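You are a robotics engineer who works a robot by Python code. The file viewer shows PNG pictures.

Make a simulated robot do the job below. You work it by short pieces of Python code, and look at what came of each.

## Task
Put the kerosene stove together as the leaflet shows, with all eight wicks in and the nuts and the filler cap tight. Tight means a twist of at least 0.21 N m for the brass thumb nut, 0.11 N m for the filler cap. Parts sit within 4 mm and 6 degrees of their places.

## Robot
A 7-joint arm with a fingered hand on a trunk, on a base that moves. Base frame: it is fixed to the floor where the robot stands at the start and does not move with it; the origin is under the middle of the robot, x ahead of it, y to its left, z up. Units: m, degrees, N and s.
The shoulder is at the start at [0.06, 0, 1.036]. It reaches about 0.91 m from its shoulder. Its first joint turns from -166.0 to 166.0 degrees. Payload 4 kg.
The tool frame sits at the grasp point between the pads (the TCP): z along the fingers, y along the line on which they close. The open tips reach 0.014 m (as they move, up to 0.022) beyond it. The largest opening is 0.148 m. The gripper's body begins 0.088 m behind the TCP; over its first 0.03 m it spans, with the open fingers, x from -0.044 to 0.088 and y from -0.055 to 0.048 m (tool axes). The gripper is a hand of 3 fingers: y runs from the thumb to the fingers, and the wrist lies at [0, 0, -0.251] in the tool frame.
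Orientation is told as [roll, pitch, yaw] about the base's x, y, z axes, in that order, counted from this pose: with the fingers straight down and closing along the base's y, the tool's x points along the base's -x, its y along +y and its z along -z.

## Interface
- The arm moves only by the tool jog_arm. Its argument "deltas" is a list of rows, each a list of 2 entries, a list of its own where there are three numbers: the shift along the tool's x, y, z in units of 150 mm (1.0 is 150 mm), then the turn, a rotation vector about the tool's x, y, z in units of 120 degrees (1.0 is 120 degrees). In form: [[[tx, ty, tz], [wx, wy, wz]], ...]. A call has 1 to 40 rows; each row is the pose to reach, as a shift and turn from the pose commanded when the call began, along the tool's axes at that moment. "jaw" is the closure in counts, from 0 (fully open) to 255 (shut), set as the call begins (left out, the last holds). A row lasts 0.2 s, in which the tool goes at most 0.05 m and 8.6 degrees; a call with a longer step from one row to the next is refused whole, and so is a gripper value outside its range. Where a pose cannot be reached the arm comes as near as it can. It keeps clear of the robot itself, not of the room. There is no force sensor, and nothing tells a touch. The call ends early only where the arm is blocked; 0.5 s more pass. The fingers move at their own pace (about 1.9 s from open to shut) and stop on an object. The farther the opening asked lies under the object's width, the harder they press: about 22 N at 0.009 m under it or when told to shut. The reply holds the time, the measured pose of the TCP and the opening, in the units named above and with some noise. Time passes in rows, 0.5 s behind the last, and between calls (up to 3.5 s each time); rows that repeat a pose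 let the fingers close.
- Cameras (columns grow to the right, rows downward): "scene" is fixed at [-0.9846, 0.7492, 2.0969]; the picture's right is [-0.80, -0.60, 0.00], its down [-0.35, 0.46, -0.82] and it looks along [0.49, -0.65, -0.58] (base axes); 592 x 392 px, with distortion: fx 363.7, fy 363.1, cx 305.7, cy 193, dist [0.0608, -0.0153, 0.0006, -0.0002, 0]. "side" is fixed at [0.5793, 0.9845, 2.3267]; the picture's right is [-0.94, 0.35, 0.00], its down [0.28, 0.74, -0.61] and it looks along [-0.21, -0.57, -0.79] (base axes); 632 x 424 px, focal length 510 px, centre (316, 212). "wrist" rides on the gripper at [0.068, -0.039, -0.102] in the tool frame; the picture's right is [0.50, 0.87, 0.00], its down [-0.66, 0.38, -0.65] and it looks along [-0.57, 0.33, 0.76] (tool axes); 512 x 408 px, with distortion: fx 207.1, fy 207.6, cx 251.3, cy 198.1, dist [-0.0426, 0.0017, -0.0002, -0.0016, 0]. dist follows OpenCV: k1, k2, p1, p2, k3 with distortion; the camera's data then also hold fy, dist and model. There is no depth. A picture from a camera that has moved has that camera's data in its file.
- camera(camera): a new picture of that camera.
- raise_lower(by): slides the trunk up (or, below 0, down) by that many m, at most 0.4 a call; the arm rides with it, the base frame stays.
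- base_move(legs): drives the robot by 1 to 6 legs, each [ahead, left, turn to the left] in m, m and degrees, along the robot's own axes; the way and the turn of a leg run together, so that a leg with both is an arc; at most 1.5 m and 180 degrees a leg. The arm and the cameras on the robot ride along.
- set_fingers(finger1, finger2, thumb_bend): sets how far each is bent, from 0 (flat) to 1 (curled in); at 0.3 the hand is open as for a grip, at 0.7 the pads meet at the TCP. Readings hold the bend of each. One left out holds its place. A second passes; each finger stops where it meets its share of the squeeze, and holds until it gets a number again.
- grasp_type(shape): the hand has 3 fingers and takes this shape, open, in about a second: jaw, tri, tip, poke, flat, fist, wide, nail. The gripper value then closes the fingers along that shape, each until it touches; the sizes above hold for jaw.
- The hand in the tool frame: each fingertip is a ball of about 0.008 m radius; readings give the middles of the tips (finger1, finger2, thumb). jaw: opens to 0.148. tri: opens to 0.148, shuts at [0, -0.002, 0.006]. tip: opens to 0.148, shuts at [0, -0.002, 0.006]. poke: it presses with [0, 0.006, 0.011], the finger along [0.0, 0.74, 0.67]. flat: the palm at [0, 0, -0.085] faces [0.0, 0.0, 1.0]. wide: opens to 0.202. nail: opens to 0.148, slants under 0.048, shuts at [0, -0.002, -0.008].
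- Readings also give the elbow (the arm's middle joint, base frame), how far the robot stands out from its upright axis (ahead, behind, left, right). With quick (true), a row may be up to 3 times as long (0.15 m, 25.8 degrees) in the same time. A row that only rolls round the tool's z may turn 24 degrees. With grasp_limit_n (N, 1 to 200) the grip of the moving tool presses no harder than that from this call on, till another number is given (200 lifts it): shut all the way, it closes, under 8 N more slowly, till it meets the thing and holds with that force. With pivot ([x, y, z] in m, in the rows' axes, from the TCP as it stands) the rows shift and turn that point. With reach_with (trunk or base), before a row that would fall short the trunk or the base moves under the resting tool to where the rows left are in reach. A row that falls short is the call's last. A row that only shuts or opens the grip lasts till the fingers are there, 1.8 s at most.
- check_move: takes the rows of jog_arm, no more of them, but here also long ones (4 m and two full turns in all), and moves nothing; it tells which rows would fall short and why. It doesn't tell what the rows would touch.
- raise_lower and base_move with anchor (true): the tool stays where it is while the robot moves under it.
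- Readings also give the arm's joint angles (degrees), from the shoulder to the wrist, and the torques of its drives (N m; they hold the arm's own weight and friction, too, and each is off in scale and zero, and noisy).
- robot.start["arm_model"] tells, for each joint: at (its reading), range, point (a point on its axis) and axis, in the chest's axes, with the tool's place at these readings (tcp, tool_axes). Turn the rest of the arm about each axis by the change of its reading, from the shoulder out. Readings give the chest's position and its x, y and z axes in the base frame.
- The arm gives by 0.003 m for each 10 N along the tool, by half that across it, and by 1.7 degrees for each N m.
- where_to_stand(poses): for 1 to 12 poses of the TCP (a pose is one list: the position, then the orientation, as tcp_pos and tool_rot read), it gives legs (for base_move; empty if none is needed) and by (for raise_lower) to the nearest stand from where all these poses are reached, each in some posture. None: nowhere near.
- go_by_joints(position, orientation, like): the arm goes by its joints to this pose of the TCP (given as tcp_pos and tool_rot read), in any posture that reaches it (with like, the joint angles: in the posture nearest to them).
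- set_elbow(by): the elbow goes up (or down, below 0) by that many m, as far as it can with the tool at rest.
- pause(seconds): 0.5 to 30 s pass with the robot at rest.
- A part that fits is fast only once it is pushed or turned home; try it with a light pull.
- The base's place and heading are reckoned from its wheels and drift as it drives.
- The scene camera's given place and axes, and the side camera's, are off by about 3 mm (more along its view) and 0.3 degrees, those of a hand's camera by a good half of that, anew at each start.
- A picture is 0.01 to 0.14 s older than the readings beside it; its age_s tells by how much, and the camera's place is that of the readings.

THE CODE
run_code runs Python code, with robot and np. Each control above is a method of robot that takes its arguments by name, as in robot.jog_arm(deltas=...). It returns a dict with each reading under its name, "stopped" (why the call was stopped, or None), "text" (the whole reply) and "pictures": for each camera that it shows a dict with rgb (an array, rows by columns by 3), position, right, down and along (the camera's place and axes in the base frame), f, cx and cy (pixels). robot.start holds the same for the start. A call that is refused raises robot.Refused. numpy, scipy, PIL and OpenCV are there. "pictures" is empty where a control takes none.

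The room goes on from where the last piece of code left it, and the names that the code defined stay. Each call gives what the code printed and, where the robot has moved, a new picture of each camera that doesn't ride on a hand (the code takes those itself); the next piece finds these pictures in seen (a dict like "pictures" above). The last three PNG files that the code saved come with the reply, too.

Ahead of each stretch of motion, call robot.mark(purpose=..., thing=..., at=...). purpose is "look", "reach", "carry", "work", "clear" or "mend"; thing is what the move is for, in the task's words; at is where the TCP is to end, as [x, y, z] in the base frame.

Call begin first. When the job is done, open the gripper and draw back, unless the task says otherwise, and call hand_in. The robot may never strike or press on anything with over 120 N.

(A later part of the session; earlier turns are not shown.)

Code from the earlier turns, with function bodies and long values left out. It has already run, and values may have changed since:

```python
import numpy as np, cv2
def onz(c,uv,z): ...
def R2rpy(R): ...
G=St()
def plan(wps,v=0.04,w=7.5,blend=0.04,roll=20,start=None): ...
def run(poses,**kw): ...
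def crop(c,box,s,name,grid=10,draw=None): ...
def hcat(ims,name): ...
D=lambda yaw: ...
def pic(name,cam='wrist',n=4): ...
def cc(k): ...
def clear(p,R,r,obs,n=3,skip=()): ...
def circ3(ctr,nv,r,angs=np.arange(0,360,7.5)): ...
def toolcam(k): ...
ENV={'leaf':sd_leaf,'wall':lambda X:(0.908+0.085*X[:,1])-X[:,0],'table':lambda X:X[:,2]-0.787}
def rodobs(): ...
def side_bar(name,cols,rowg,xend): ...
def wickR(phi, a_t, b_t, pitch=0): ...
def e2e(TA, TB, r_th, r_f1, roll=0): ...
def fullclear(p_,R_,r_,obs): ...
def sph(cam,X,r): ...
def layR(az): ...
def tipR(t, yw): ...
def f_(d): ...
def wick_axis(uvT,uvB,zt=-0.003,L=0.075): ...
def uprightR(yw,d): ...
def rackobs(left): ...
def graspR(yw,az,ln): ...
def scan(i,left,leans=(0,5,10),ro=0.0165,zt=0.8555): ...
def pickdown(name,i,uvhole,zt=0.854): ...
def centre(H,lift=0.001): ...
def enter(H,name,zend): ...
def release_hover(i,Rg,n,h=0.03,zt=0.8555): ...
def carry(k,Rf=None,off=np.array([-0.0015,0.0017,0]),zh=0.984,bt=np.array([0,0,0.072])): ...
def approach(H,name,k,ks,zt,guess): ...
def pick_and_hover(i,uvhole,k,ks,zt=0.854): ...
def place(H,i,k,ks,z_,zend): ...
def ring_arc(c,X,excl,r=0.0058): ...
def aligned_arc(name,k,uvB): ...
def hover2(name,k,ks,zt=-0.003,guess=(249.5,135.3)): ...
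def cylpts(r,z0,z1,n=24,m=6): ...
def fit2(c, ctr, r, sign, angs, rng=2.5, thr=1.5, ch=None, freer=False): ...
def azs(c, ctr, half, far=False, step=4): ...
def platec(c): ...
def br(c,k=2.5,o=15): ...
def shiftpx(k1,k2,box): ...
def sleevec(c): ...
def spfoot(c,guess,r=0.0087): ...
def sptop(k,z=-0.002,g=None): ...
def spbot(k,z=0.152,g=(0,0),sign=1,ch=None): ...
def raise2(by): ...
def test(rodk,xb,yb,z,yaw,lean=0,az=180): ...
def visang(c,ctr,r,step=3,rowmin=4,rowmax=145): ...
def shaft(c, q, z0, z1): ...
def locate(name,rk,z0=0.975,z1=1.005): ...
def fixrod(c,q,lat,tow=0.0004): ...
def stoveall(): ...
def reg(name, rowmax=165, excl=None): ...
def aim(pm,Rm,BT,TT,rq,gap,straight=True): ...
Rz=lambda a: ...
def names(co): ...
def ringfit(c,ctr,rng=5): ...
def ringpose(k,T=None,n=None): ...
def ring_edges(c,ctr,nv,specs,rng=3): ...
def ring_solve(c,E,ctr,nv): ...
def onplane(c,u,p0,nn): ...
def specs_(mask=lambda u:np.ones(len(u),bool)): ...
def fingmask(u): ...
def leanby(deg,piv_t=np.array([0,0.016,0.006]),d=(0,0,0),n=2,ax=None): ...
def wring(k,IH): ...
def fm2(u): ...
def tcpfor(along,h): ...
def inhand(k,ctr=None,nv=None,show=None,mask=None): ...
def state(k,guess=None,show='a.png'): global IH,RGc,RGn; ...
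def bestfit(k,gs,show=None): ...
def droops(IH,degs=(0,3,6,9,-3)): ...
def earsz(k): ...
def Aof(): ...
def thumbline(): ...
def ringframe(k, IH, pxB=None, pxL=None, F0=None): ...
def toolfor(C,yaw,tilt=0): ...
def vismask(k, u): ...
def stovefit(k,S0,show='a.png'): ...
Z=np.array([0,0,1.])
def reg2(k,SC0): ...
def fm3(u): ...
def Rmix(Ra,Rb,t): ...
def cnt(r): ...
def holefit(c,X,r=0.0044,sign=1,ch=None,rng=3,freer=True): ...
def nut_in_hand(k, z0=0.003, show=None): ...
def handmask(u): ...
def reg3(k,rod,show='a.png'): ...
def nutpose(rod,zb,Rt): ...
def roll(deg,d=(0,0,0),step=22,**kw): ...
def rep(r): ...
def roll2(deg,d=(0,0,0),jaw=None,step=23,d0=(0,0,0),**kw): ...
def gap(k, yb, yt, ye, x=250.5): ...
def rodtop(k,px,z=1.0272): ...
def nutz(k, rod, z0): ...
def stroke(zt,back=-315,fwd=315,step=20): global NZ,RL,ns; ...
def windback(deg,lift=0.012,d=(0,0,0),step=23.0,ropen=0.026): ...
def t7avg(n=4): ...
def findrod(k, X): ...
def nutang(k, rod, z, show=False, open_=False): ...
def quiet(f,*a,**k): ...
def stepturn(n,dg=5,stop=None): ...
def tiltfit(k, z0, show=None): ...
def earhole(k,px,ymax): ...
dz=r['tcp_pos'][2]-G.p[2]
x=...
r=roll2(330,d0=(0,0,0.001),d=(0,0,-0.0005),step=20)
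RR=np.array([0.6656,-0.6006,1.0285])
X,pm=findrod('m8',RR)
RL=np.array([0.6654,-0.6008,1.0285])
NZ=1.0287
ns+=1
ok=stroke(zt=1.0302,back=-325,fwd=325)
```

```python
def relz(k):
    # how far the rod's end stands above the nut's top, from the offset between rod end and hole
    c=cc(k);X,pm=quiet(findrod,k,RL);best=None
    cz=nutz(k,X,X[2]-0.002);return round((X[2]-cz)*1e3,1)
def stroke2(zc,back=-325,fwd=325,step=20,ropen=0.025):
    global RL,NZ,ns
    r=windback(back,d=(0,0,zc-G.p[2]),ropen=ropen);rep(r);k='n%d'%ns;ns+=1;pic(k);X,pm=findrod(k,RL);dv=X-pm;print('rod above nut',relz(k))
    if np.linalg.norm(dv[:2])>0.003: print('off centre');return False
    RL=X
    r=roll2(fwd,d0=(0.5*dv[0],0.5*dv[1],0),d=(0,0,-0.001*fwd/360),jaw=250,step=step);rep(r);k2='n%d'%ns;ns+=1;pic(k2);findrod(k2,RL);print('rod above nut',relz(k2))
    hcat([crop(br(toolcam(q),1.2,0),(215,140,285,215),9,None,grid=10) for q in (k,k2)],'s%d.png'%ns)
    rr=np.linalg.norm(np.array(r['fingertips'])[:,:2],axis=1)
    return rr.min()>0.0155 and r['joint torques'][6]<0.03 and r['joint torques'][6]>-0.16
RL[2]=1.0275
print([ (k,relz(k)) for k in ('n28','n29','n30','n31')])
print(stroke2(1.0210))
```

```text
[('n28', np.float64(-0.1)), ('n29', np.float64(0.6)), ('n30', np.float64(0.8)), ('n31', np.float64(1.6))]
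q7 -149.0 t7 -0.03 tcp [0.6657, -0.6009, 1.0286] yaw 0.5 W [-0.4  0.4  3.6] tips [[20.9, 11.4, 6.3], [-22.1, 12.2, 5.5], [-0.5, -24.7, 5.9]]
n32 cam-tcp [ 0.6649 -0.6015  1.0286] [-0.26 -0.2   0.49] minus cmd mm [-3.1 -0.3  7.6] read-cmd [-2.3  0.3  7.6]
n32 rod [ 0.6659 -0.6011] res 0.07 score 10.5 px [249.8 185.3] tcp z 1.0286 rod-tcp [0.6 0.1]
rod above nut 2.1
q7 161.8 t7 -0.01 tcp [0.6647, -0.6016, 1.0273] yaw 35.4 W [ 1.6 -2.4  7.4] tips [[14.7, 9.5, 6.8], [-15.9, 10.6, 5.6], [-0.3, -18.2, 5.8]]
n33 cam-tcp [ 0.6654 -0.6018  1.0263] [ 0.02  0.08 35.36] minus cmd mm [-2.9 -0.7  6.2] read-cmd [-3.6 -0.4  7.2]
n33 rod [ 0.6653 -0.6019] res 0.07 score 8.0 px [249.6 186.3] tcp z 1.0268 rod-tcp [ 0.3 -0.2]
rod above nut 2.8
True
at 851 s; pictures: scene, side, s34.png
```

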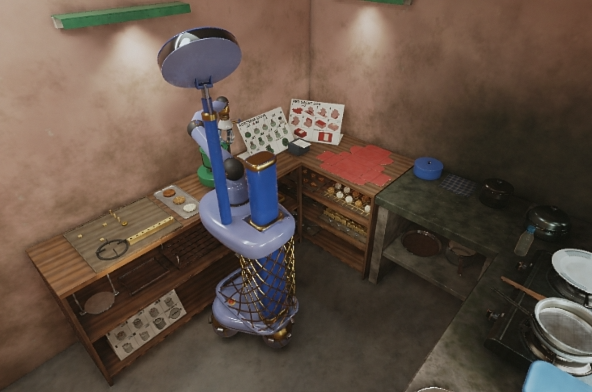

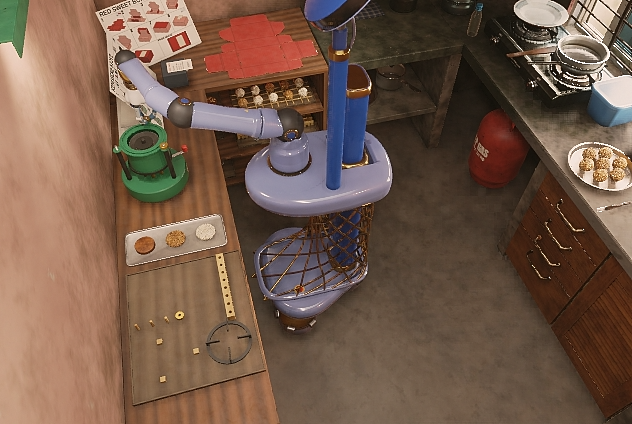

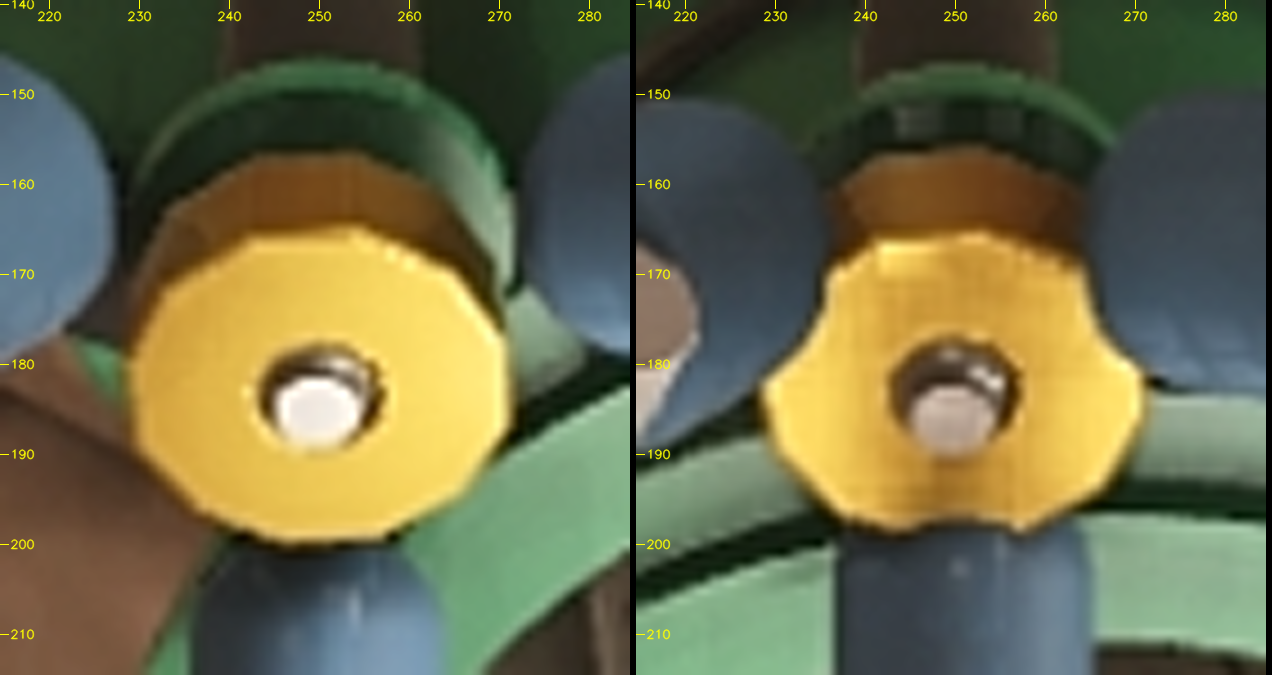

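```python
print([ (k,relz(k)) for k in ('n33',)])
RLs=RL.copy();RL=np.array([0.6292,-0.4347,1.0272]);print([(k,relz(k)) for k in ('n20','n21','n22','n24','n26')]);RL=RLs
ok=stroke2(1.0200,back=-325,fwd=200);print(ok)
tot=200
while ok and tot<325:
    dg=min(21,325-tot);r=roll2(dg,step=22);tot+=dg;print(tot,'t7',r['joint torques'][6],'yaw',r['tool_rot'][2],'tips',(np.array(r['fingertips'])*1e3).round(1).tolist())
    ok=r['joint torques'][6]<0.02
k='n%d'%ns;ns+=1;pic(k);X,pm=findrod(k,RL);print(relz(k))
for q in ('n%d'%(ns-3),'n%d'%(ns-2),k): X,pm=quiet(findrod,q,RL);nutang(q,X,X[2]-relz(q)/1e3,open_=(q=='n%d'%(ns-3)))
crop(br(toolcam(k),1.2,0),(215,140,285,215),9,'a.png',grid=10);
```

```text
[('n33', np.float64(2.8))]
[('n20', np.float64(2.5)), ('n21', np.float64(3.3)), ('n22', np.float64(3.7)), ('n24', np.float64(3.6)), ('n26', np.float64(3.0))]
q7 -149.1 t7 -0.01 tcp [0.6657, -0.602, 1.0272] yaw 0.7 W [-0.3  0.4  3.5] tips [[20.8, 11.7, 6.4], [-21.9, 13.8, 6.4], [0.7, -25.2, 6.6]]
n34 cam-tcp [ 0.666  -0.6021  1.0279] [0.   0.19 0.65] minus cmd mm [-2.3 -1.   7.9] read-cmd [-2.6 -0.8  7.2]
n34 rod [ 0.6666 -0.6005] res 0.05 score 9.6 px [251.8 187.5] tcp z 1.0275 rod-tcp [0.7 1.6]
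rod above nut 3.0
q7 40.0 t7 0.0 tcp [0.6662, -0.6008, 1.0268] yaw 160.5 W [-2.8 -1.2  4.3] tips [[16.3, 6.0, 6.1], [-13.7, 10.6, 5.3], [-0.3, -16.1, 3.8]]
n35 cam-tcp [ 0.6666 -0.6004  1.027 ] [  0.1   -0.09 160.5 ] minus cmd mm [-2.1 -0.1  7.5] read-cmd [-2.5 -0.4  7.4]
n35 rod [ 0.6643 -0.6007] res 0.12 score 6.1 px [249.7 189. ] tcp z 1.0269 rod-tcp [-2.1 -0.1]
rod above nut 3.3
True
221 t7 0.09 yaw 139.6 tips [[13.6, 9.4, 4.9], [-13.1, 10.4, 3.8], [-0.4, -17.3, 5.2]]
n36 cam-tcp [ 0.665  -0.6009  1.0257] [ -0.01  -0.21 139.48] minus cmd mm [-3.7 -0.6  6.3] read-cmd [-2.9 -1.5  8.4]
n36 rod [ 0.6637 -0.6006] res 0.15 score 5.7 px [249.4 188.7] tcp z 1.0268 rod-tcp [-1.7  0.8]
3.4
n34 corner az 27.0 cost 74.1 worst 140.9 n 166 apothem 0.01346 yaw 0.7
n35 corner az 20.0 cost 52.0 worst 85.6 n 79 apothem 0.01341 yaw 160.5
n36 corner az 3.0 cost 50.5 worst 86.3 n 86 apothem 0.01354 yaw 139.5
at 860 s; pictures: scene, side, s36.png, a.png
```

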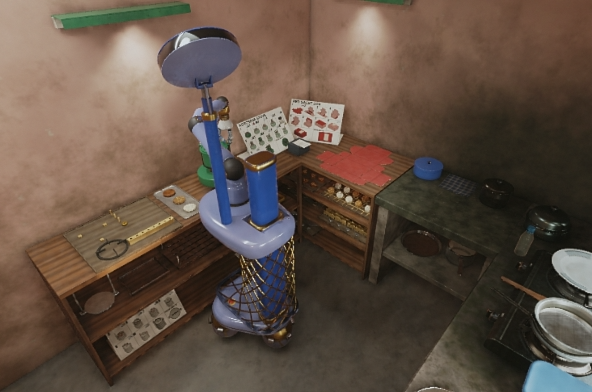

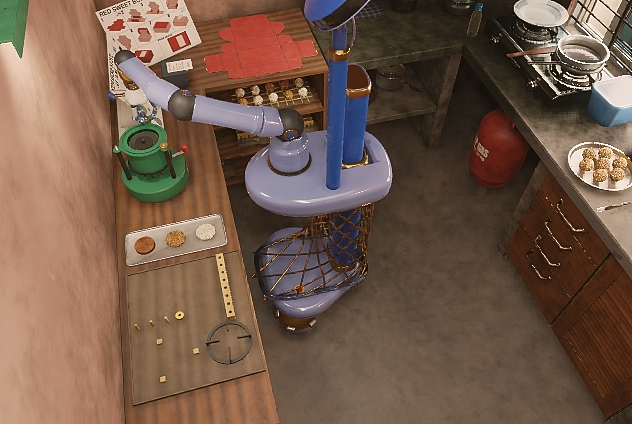

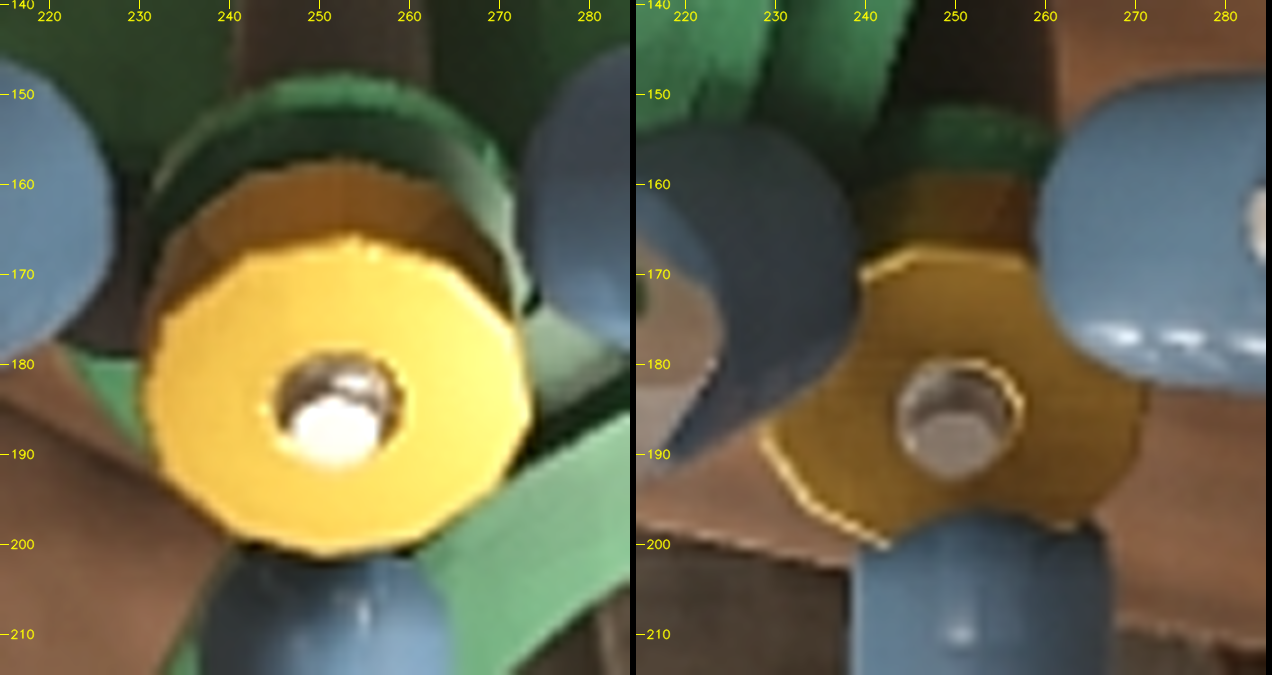

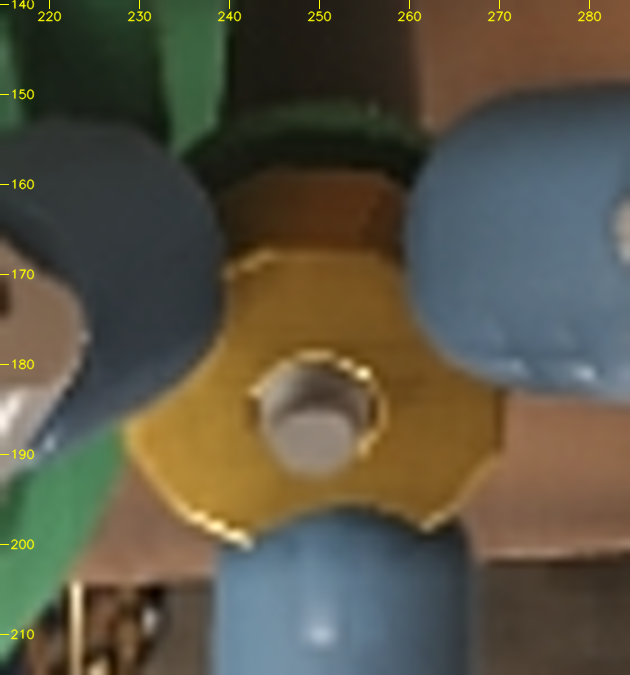

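```python
print(G.p)
r=windback(29,lift=0.005,ropen=0.0235,d=(-0.0003,0,-0.0022),step=15);rep(r)
k='n%d'%ns;ns+=1;pic(k);X,pm=findrod(k,RL);print(relz(k));nutang(k,X,X[2]-0.0036,open_=True);dv=X-pm
crop(br(toolcam(k),1.3,0),(195,125,305,225),8,'a.png',grid=10);
```

```text
[ 0.6687 -0.6004  1.0194]
q7 88.3 t7 -0.08 tcp [0.6661, -0.6004, 1.0256] yaw 110.4 W [-1.3 -0.5  4.4] tips [[19.7, 12.3, 5.6], [-20.4, 11.5, 6.0], [0.2, -23.5, 6.8]]
n37 cam-tcp [ 0.6656 -0.5995  1.0249] [ -0.08  -0.23 110.28] minus cmd mm [-2.8  0.8  7.7] read-cmd [-2.3 -0.   8.4]
n37 rod [ 0.6656 -0.6003] res 0.1 score 8.1 px [250.9 188. ] tcp z 1.0253 rod-tcp [-0.3 -0.3]
3.2
n37 corner az 3.0 cost 62.4 worst 141.9 n 166 apothem 0.01335 yaw 110.3
at 862 s; pictures: scene, side, a.png
```

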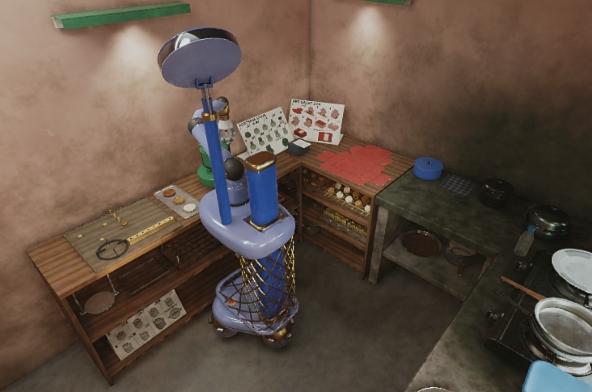

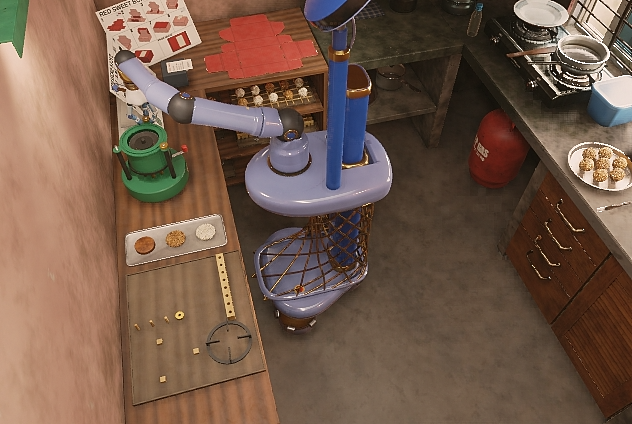

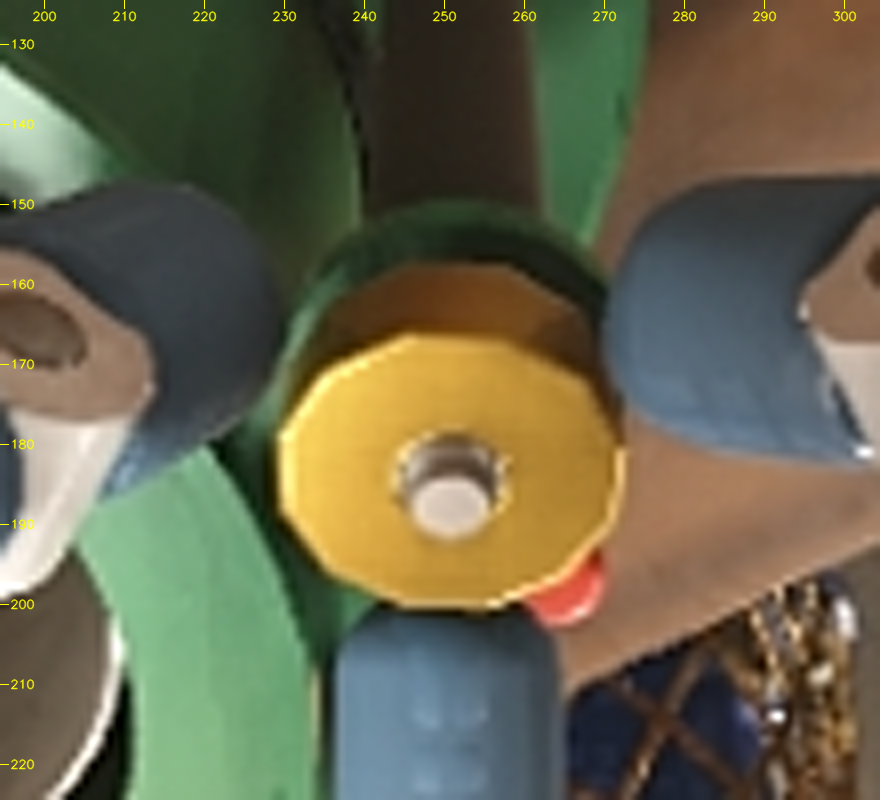

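```python
r=run([(G.p+[0,0,-0.001],G.R.copy())]*2,jaw=255,grasp_limit_n=200);rep(r)
o=stepturn(5,6,stop=0.195)
k='n%d'%ns;ns+=1;pic(k);X,pm=findrod(k,RL);nutang(k,X,X[2]-0.0036)
crop(br(toolcam(k),1.3,0),(195,125,305,225),8,'a.png',grid=10);
```

```text
q7 88.1 t7 -0.09 tcp [0.6671, -0.6005, 1.0232] yaw 110.5 W [-1.3  0.3  6.5] tips [[17.3, 8.9, 5.4], [-16.3, 9.5, 5.4], [0.1, -18.5, 4.6]]
yaw 104.7 t7 -0.03 tips [[17.3, 8.4, 5.4], [-15.3, 11.2, 5.2], [-0.1, -16.9, 5.9]] W [-0.5 -0.5  6.4]
yaw 98.7 t7 0.11 tips [[17.3, 8.4, 5.4], [-15.3, 11.2, 5.2], [-0.1, -16.9, 5.9]] W [-0.1 -0.9  7.1]
yaw 92.9 t7 0.09 tips [[16.4, 9.3, 4.9], [-15.3, 11.2, 5.2], [-0.1, -16.9, 5.9]] W [ 0.5 -0.6  7.3]
yaw 86.8 t7 0.14 tips [[13.3, 12.6, 4.8], [-14.6, 11.5, 5.4], [-0.1, -16.9, 5.9]] W [ 0.2 -0.8  6. ]
yaw 80.6 t7 0.2 tips [[14.0, 11.7, 4.7], [-14.6, 9.8, 5.6], [0.4, -17.9, 4.7]] W [ 1.1 -0.9  6.8]
n38 cam-tcp [ 0.6654 -0.6015  1.0232] [ 0.04  0.2  80.59] minus cmd mm [-3.  -1.1  7. ] read-cmd [-3.3 -0.5  7.5]
n38 rod [ 0.6654 -0.6008] res 0.04 score 9.9 px [249.7 190.1] tcp z 1.0234 rod-tcp [0.2 0.3]
n38 corner az 17.0 cost 53.7 worst 80.6 n 88 apothem 0.01307 yaw 80.6
at 866 s; pictures: scene, side, a.png
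```

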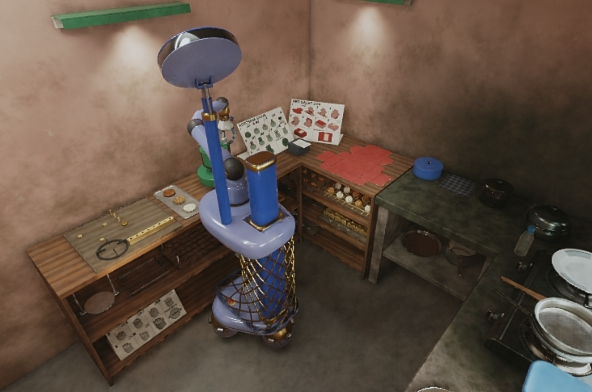

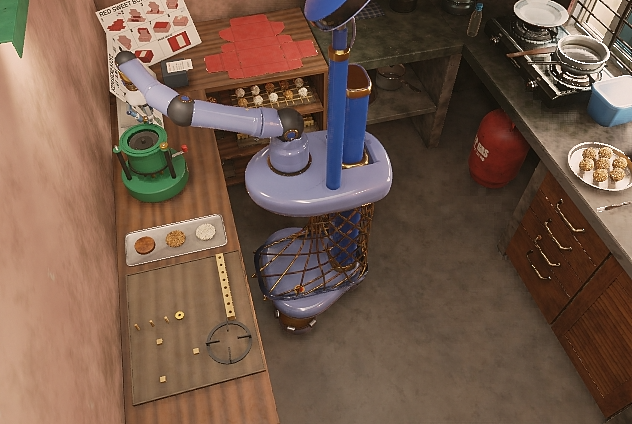

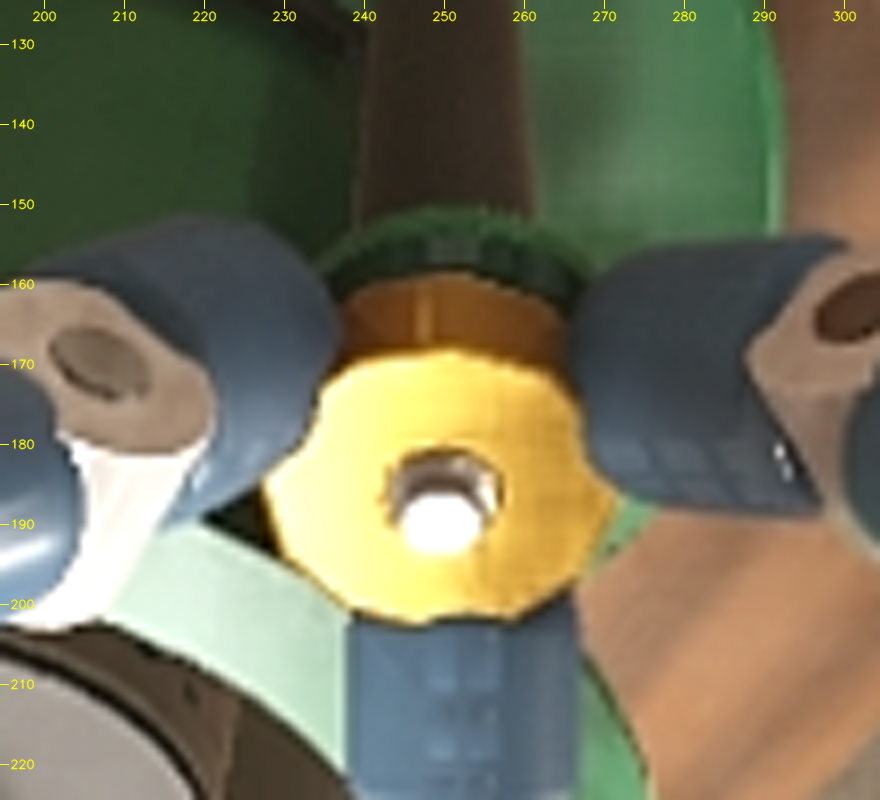

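```python
o=stepturn(1,4);t7avg(2)
k='n%d'%ns;ns+=1;pic(k);X,pm=findrod(k,RL);nutang(k,X,X[2]-0.0036)
crop(br(toolcam(k),1.3,0),(195,125,305,225),8,'a.png',grid=10);
```

```text
yaw 76.9 t7 0.13 tips [[13.8, 9.7, 5.3], [-14.6, 9.8, 5.6], [0.4, -17.9, 4.7]] W [ 3.4 -1.8  6.7]
t7 [0.12 0.08] mean 0.1 W [ 3.24 -1.46  6.72  0.03 -0.08 -0.17] tips [[14.6, 10.0, 5.2], [-14.6, 9.8, 5.6], [0.4, -17.9, 4.7]] q7 120.9 yaw 76.9
n39 cam-tcp [ 0.6642 -0.5992  1.0242] [ 0.2   0.14 76.78] minus cmd mm [-4.2  1.1  7.9] read-cmd [-3.6 -0.1  7.6]
n39 rod [ 0.6651 -0.5997] res 0.13 score 9.2 px [249.2 189.3] tcp z 1.024 rod-tcp [0.6 0.2]
n39 corner az 14.0 cost 51.4 worst 84.7 n 88 apothem 0.01328 yaw 76.8
at 868 s; pictures: scene, side, a.png
```

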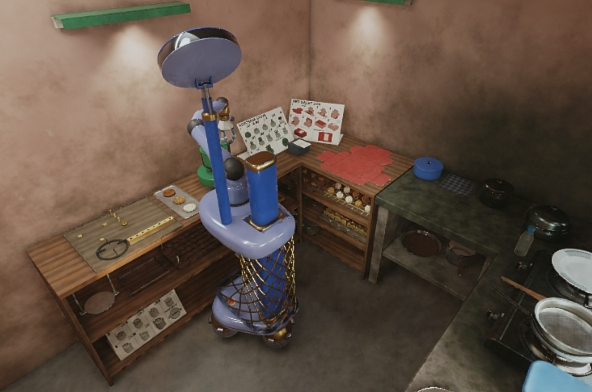

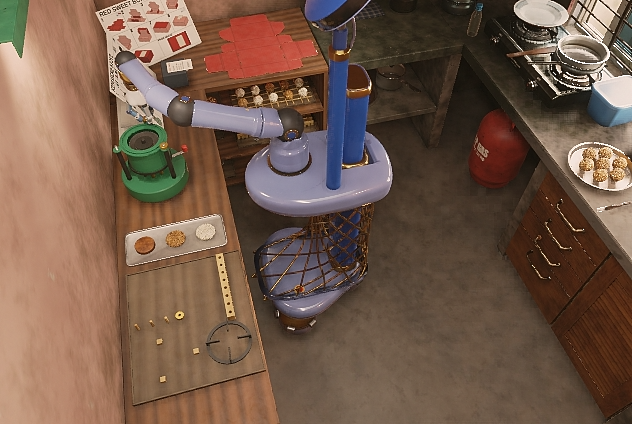

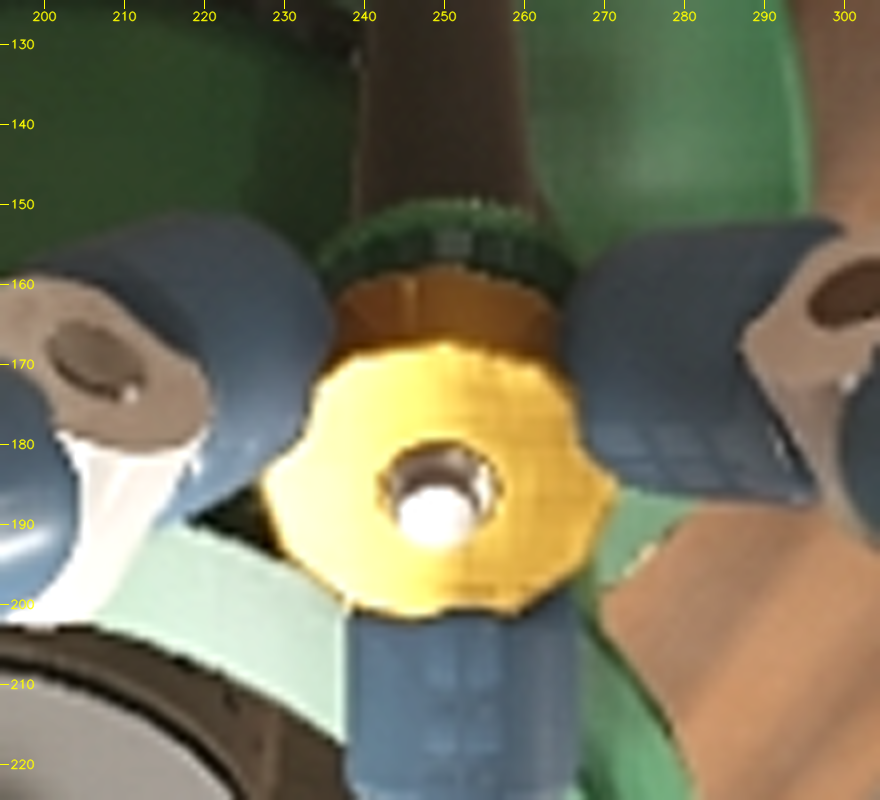

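```python
r=windback(-36,lift=0.005,ropen=0.0228,d=(0,0,0.0),step=18);rep(r)
r=run([(G.p.copy(),G.R.copy())],jaw=255);rep(r)
o=stepturn(5,6,stop=0.19)
k='n%d'%ns;ns+=1;pic(k);X,pm=findrod(k,RL);nutang(k,X,X[2]-0.0036)
if o[-1]>0.17: t7avg(2)
crop(br(toolcam(k),1.3,0),(195,125,305,225),8,'a.png',grid=10);
```

```text
q7 85.8 t7 -0.02 tcp [0.6655, -0.6011, 1.024] yaw 112.7 W [-1.6 -0.   4.7] tips [[18.9, 11.2, 6.3], [-19.0, 11.3, 5.9], [-0.1, -22.7, 5.5]]
q7 86.1 t7 -0.03 tcp [0.6656, -0.6007, 1.0236] yaw 112.6 W [-0.9 -0.8  5.5] tips [[13.0, 8.9, 5.5], [-13.8, 7.8, 5.4], [0.2, -15.8, 5.3]]
yaw 106.6 t7 0.02 tips [[13.0, 7.0, 6.0], [-12.6, 8.5, 5.3], [0.2, -15.8, 5.3]] W [-0.6 -1.8  6.5]
yaw 100.9 t7 0.07 tips [[14.9, 6.8, 5.9], [-12.0, 7.3, 3.7], [0.1, -13.9, 4.9]] W [-1.3 -3.9  6.6]
yaw 94.9 t7 0.05 tips [[15.7, 8.0, 5.7], [-11.5, 5.8, 4.1], [0.1, -13.9, 4.9]] W [-3.  -2.5  6.6]
yaw 88.7 t7 0.01 tips [[12.9, 6.1, 4.6], [-12.7, 8.5, 4.7], [0.1, -13.9, 4.9]] W [-4.  -0.7  6. ]
yaw 82.7 t7 0.05 tips [[14.2, 5.0, 4.8], [-12.1, 9.2, 4.4], [0.0, -12.9, 4.0]] W [-5.   0.1  6.5]
n40 cam-tcp [ 0.667  -0.6004  1.0235] [-0.1   0.09 82.78] minus cmd mm [-1.4 -0.   7.3] read-cmd [-1.1 -1.7  7.1]
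n40 rod [ 0.6655 -0.6002] res 0.07 score 9.5 px [252.1 191.9] tcp z 1.0234 rod-tcp [-1.7  1. ]
n40 corner az 8.0 cost 53.2 worst 92.5 n 81 apothem 0.01305 yaw 82.7
at 874 s; pictures: scene, side, a.png
```

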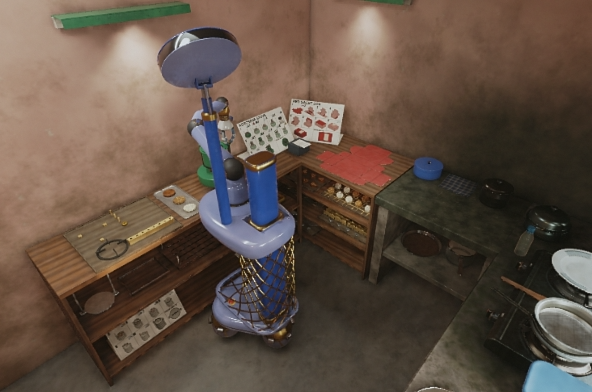

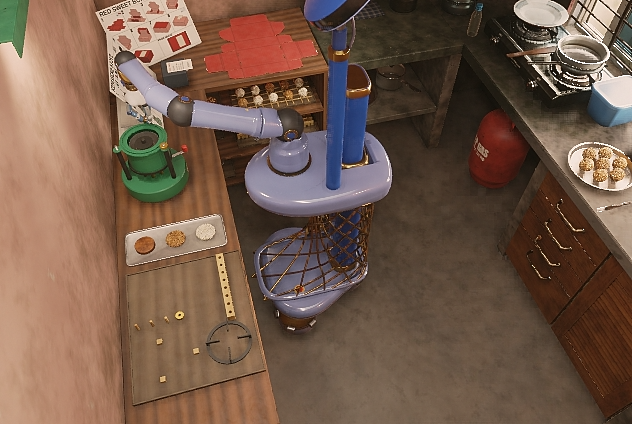

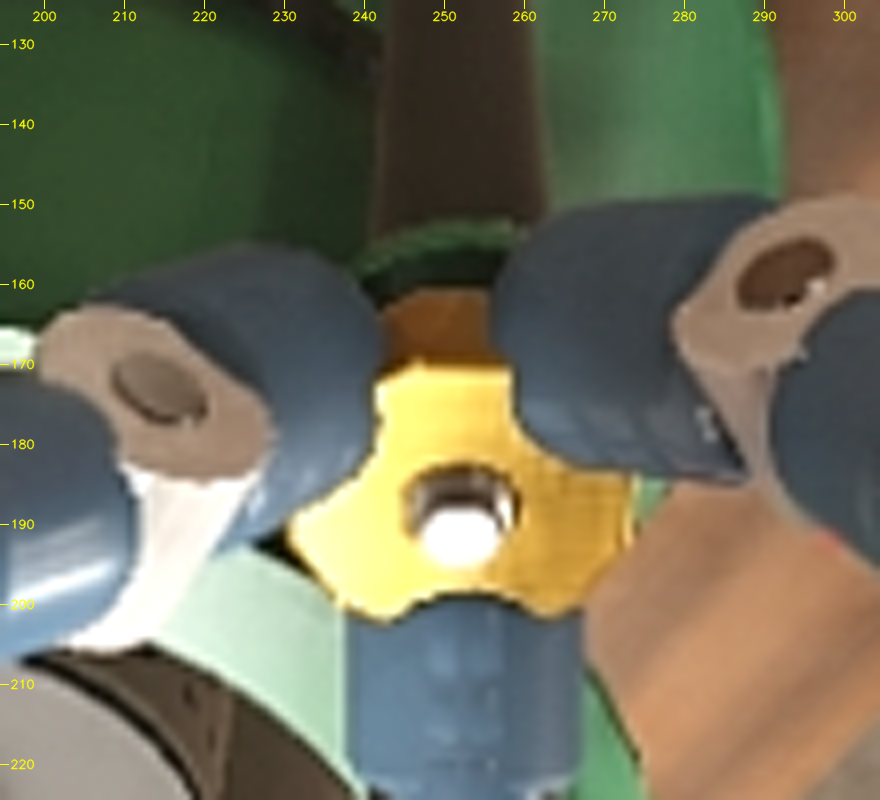

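```python
ims=[crop(br(toolcam('n%d'%(ns-1)),1.1,0),(220,145,285,215),9,None,grid=10)]
for i in range(2):
    o=stepturn(1,8);k='n%d'%ns;ns+=1;pic(k);X,pm=findrod(k,RL);nutang(k,X,X[2]-0.0036)
    ims.append(crop(br(toolcam(k),1.1,0),(220,145,285,215),9,None,grid=10))
hcat(ims,'a.png')
```

```text
yaw 74.8 t7 0.07 tips [[14.0, 3.9, 5.1], [-12.2, 11.1, 5.2], [0.0, -12.9, 4.0]] W [-4.5  2.6  5.5]
n41 cam-tcp [ 0.6674 -0.6011  1.0227] [-0.14  0.09 74.78] minus cmd mm [-1.  -0.8  6.5] read-cmd [-1.1 -2.   6.8]
n41 rod [ 0.6659 -0.6007] res 0.07 score 8.9 px [252.1 192.3] tcp z 1.0228 rod-tcp [-1.5  1.1]
n41 corner az 6.0 cost 46.9 worst 71.0 n 78 apothem 0.01312 yaw 74.8
yaw 67.1 t7 0.22 tips [[13.2, 3.3, 5.6], [-12.2, 11.1, 5.2], [0.0, -12.9, 4.0]] W [-3.8  3.6  5.9]
n42 cam-tcp [ 0.6662 -0.6018  1.0237] [-0.28 -0.05 67.03] minus cmd mm [-2.2 -1.5  7.4] read-cmd [-2.1 -2.9  6.9]
n42 rod [ 0.6651 -0.6005] res 0.06 score 9.2 px [251.6 192.7] tcp z 1.0234 rod-tcp [-1.1  2.1]
n42 corner az 2.0 cost 43.6 worst 81.4 n 78 apothem 0.01311 yaw 67.1
at 876 s; pictures: scene, side, a.png
```

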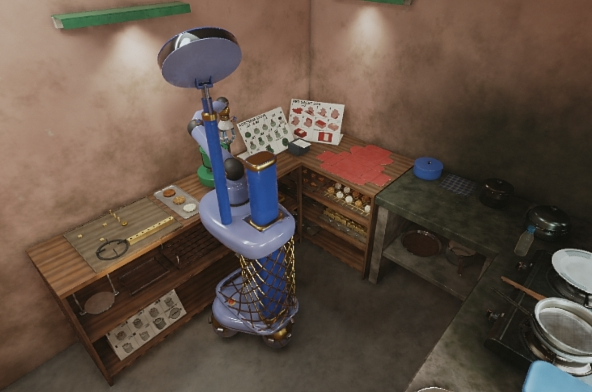

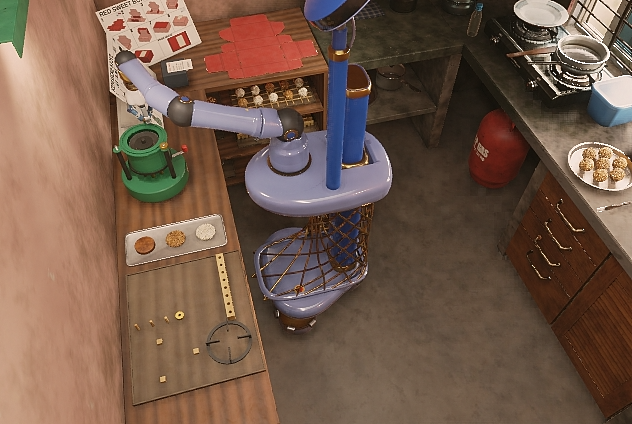

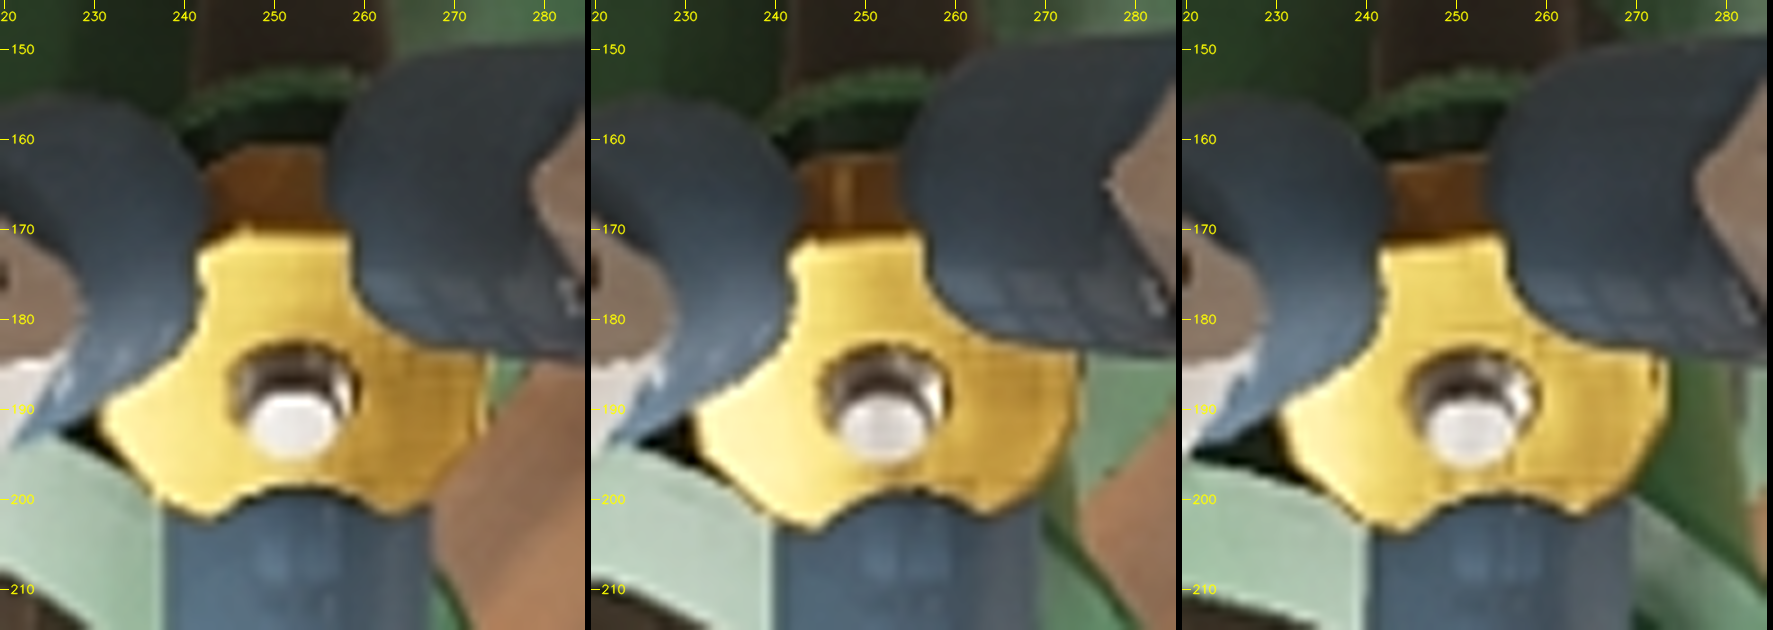

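```python
o=stepturn(1,4);t7avg(2)
k='n%d'%ns;ns+=1;pic(k);X,pm=findrod(k,RL);nutang(k,X,X[2]-0.0036)
crop(br(toolcam(k),1.3,0),(195,125,305,225),8,'a.png',grid=10);
```

```text
yaw 63.3 t7 0.23 tips [[12.5, 4.3, 5.3], [-13.4, 10.3, 5.4], [0.0, -12.9, 4.0]] W [-2.2  4.2  5.8]
t7 [0.17 0.21] mean 0.19 W [-1.22  4.33  6.12  0.01 -0.07 -0.25] tips [[12.5, 4.3, 5.3], [-13.6, 9.6, 5.1], [0.3, -13.3, 4.4]] q7 134.0 yaw 63.3
n43 cam-tcp [ 0.6647 -0.6027  1.0235] [-0.36 -0.02 63.28] minus cmd mm [-3.6 -2.3  7.2] read-cmd [-2.8 -3.5  8.2]
n43 rod [ 0.6651 -0.6007] res 0.07 score 9.6 px [250.1 192.6] tcp z 1.0239 rod-tcp [-0.1  2.6]
n43 corner az 25.0 cost 42.1 worst 75.1 n 78 apothem 0.01322 yaw 63.3
at 877 s; pictures: scene, side, a.png
```

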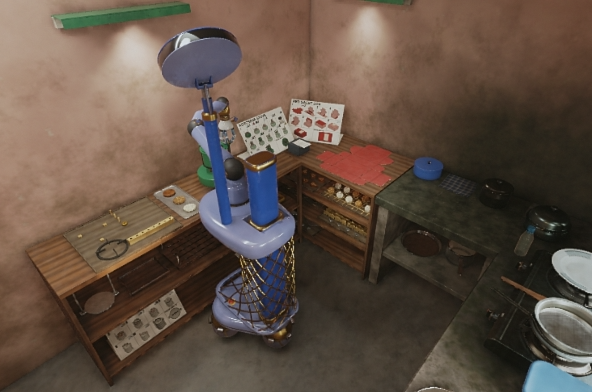

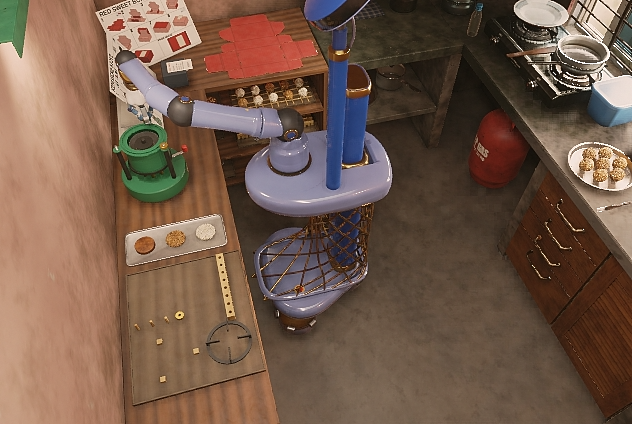

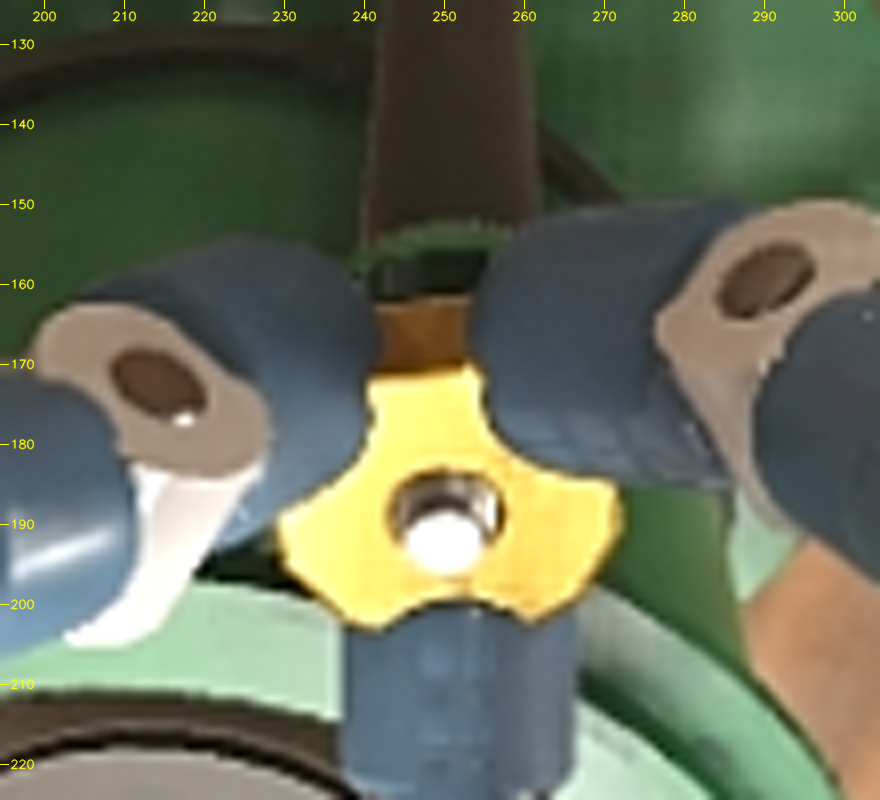

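```python
o=stepturn(1,6);t7avg(1)
k='n%d'%ns;ns+=1;pic(k);X,pm=findrod(k,RL);nutang(k,X,X[2]-0.0036)
RRf=RL.copy()
for c_,px in ((cc('m4'),(424.5,252.5)),): print('nut3',onz(c_,px,0.803))
sd=G.pics.get('s34');print(onz(seen['side'],(180,315.3),0.803),onz(seen['side'],(241,302),0.803))
print(robot.where_to_stand(poses=[[0.724,0.132,0.80,0,0,-94],[0.79,-0.4885,1.02,0,0,-90],[0.79,-0.4885,1.02,0,0,100]]))
```

```text
yaw 57.2 t7 0.21 tips [[12.0, 4.3, 4.9], [-13.9, 7.9, 5.0], [0.6, -13.7, 4.7]] W [-0.5  5.   6.2]
t7 [0.23] mean 0.23 W [-0.29  4.96  6.05  0.   -0.07 -0.29] tips [[12.0, 3.8, 4.0], [-15.5, 8.8, 4.9], [0.6, -13.7, 4.7]] q7 139.9 yaw 57.2
n44 cam-tcp [ 0.6653 -0.6018  1.0235] [-0.12 -0.25 57.11] minus cmd mm [-3.1 -1.4  7.3] read-cmd [-3.2 -3.6  8. ]
n44 rod [ 0.6655 -0.6001] res 0.1 score 9.9 px [249.9 192.9] tcp z 1.0239 rod-tcp [0.3 2.7]
n44 corner az 17.0 cost 34.5 worst 75.3 n 79 apothem 0.01319 yaw 57.2
nut3 [0.7248 0.1183 0.803 ]
[0.7333 0.1224 0.803 ] [0.5336 0.145  0.803 ]
{'stopped': None, 'text': 'legs: [[0.075, 0.0, 0.0]]\nby: 0.0', 'legs': [[0.075, 0.0, 0.0]], 'by': 0.0, 'pictures': {}}
at 878 s; pictures: scene, side
```

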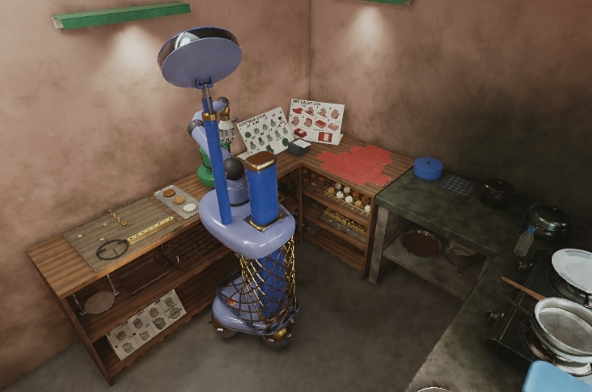

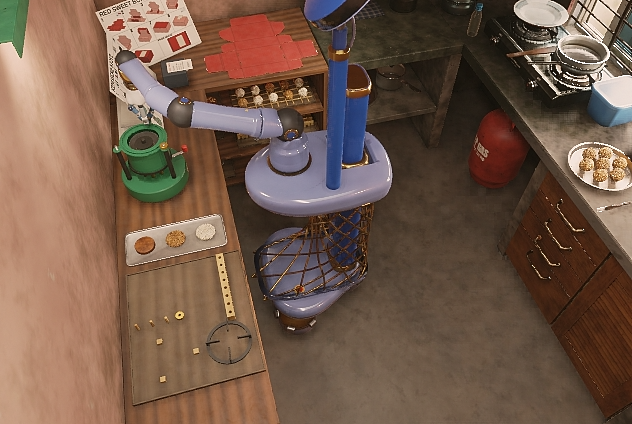

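```python
c=cc('m4');print('wall line',[onz(c,px,0.785).round(4) for px in ((44,67),(100,101),(150,132),(192,158))])
c=cc('n20');print('wall line',[onz(c,px,0.785).round(4) for px in ((160,212),(190,262),(232,318))])
RB=np.array([0.7905,-0.488,1.0272])
for yw in (60,40,30,0,-30,-60,-90,-120,-150,-160,-166,-172): print(yw,clear(RB,D(yw),0.025,{'wall':ENV['wall']},n=1),end='; ')
print()
y0=R2rpy(G.R)[2]
def longrows(ws):
    # long rows with unwrapped yaw
    return [[(G.R.T@(np.array(p)-G.p)/0.15).tolist(),[0,0,-(yw-y0)/120]] for p,yw in ws]
print(robot.check_move(deltas=longrows([(G.p+[0,0,0.06],y0),((0.65,-0.3,1.09),y0+70),((0.70,0.05,0.98),y0+170),((0.72,0.128,0.85),265.6),((0.72,0.128,0.793),265.6)]))['text'])
print(robot.check_move(deltas=longrows([(G.p+[0,0,0.06],y0),((0.7925,-0.488,1.08),y0+100),((0.7925,-0.488,1.08),y0+200),((0.7925,-0.488,1.06),360+20),((0.7925,-0.488,1.016),360+30),((0.7925,-0.488,1.016),360-163)]))['text'])
```

```text
wall line [array([ 0.8321, -0.8882,  0.785 ]), array([ 0.8371, -0.7995,  0.785 ]), array([ 0.8434, -0.7078,  0.785 ]), array([ 0.8495, -0.6175,  0.785 ])]
wall line [array([ 0.9053, -0.2376,  0.785 ]), array([ 0.9335, -0.0236,  0.785 ]), array([0.9614, 0.4539, 0.785 ])]
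60 [(13.4, 'wall', 'th-p')]; 40 [(25.0, 'wall', 'th-p')]; 30 [(30.5, 'wall', 'body')]; 0 [(21.9, 'wall', 'f2-p')]; -30 [(12.7, 'wall', 'f2-p')]; -60 [(17.6, 'wall', 'f2-p')]; -90 [(30.5, 'wall', 'body')]; -120 [(21.9, 'wall', 'f1-p')]; -150 [(12.7, 'wall', 'f1-p')]; -160 [(12.7, 'wall', 'f1-p')]; -166 [(6.7, 'wall', 'cam')]; -172 [(0.3, 'wall', 'cam')]; 
every row is in reach
fingertips at the last pose, as now bent (base frame): [[0.732, 0.14, 0.801], [0.733, 0.113, 0.8], [0.713, 0.129, 0.8]]
every row is in reach
fingertips at the last pose, as now bent (base frame): [[0.804, -0.49, 1.021], [0.779, -0.501, 1.02], [0.787, -0.476, 1.02]]
at 878 s; pictures: scene, side
```

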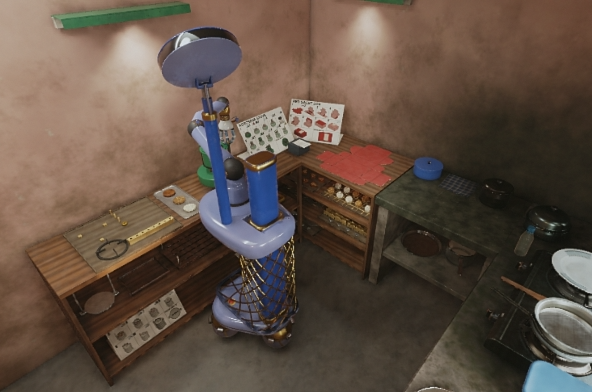

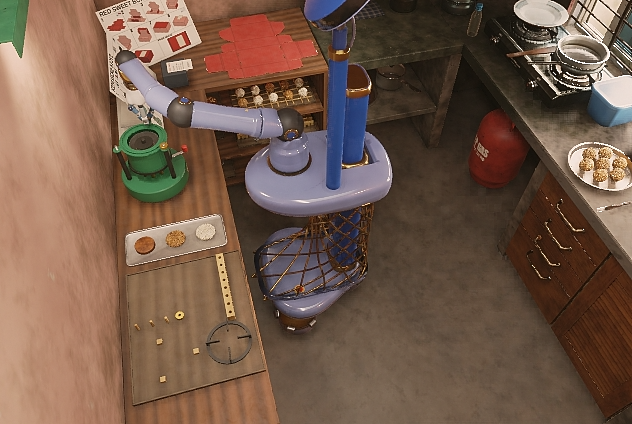

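```python
N3=np.array([0.724,0.130,0.803])
p=G.p.copy();y0=R2rpy(G.R)[2]
wps=[(p+[0,0,0.035],G.R.copy()),(np.array([0.66,-0.50,1.095]),D(y0+22)),(np.array([0.665,-0.25,1.08]),D(y0+90)),(np.array([0.70,0.03,0.98]),D(y0+170)),(np.array([0.719,0.127,0.895]),D(-94.4)),(np.array([0.7185,0.127,0.842]),D(-94.4))]
ps=plan(wps,v=[0.015,0.04,0.045,0.045,0.04,0.025],w=8,blend=[0.012,0.06,0.08,0.06,0.03])
print(len(ps))
robot.mark(purpose='clear',thing='brass thumb nut',at=(p+[0,0,0.04]).tolist())
robot.mark(purpose='reach',thing='brass thumb nut',at=[0.724,0.130,0.851])
r=run(ps,jaw=cnt(0.0208),grasp_limit_n=12);rep(r)
pic('k1')
crop(br(cc('k1'),1.2,5),(150,60,360,240),5,'a.png',grid=10,draw=[(circ3(N3,Z,0.0135),),(circ3(N3,Z,0.00455),)]);
```

```text
32
q7 17.6 t7 -0.11 tcp [0.7252, 0.1267, 0.8524] yaw -94.9 W [-0.4 -0.8  6. ] tips [[18.7, 9.9, 5.9], [-18.5, 10.3, 5.6], [0.5, -19.8, 6.2]]
k1 cam-tcp [0.725  0.1255 0.8533] [  0.47   0.35 -94.83] minus cmd mm [ 6.5 -1.5 11.3] read-cmd [ 6.7 -0.3 10.4]
at 886 s; pictures: scene, side, a.png
```

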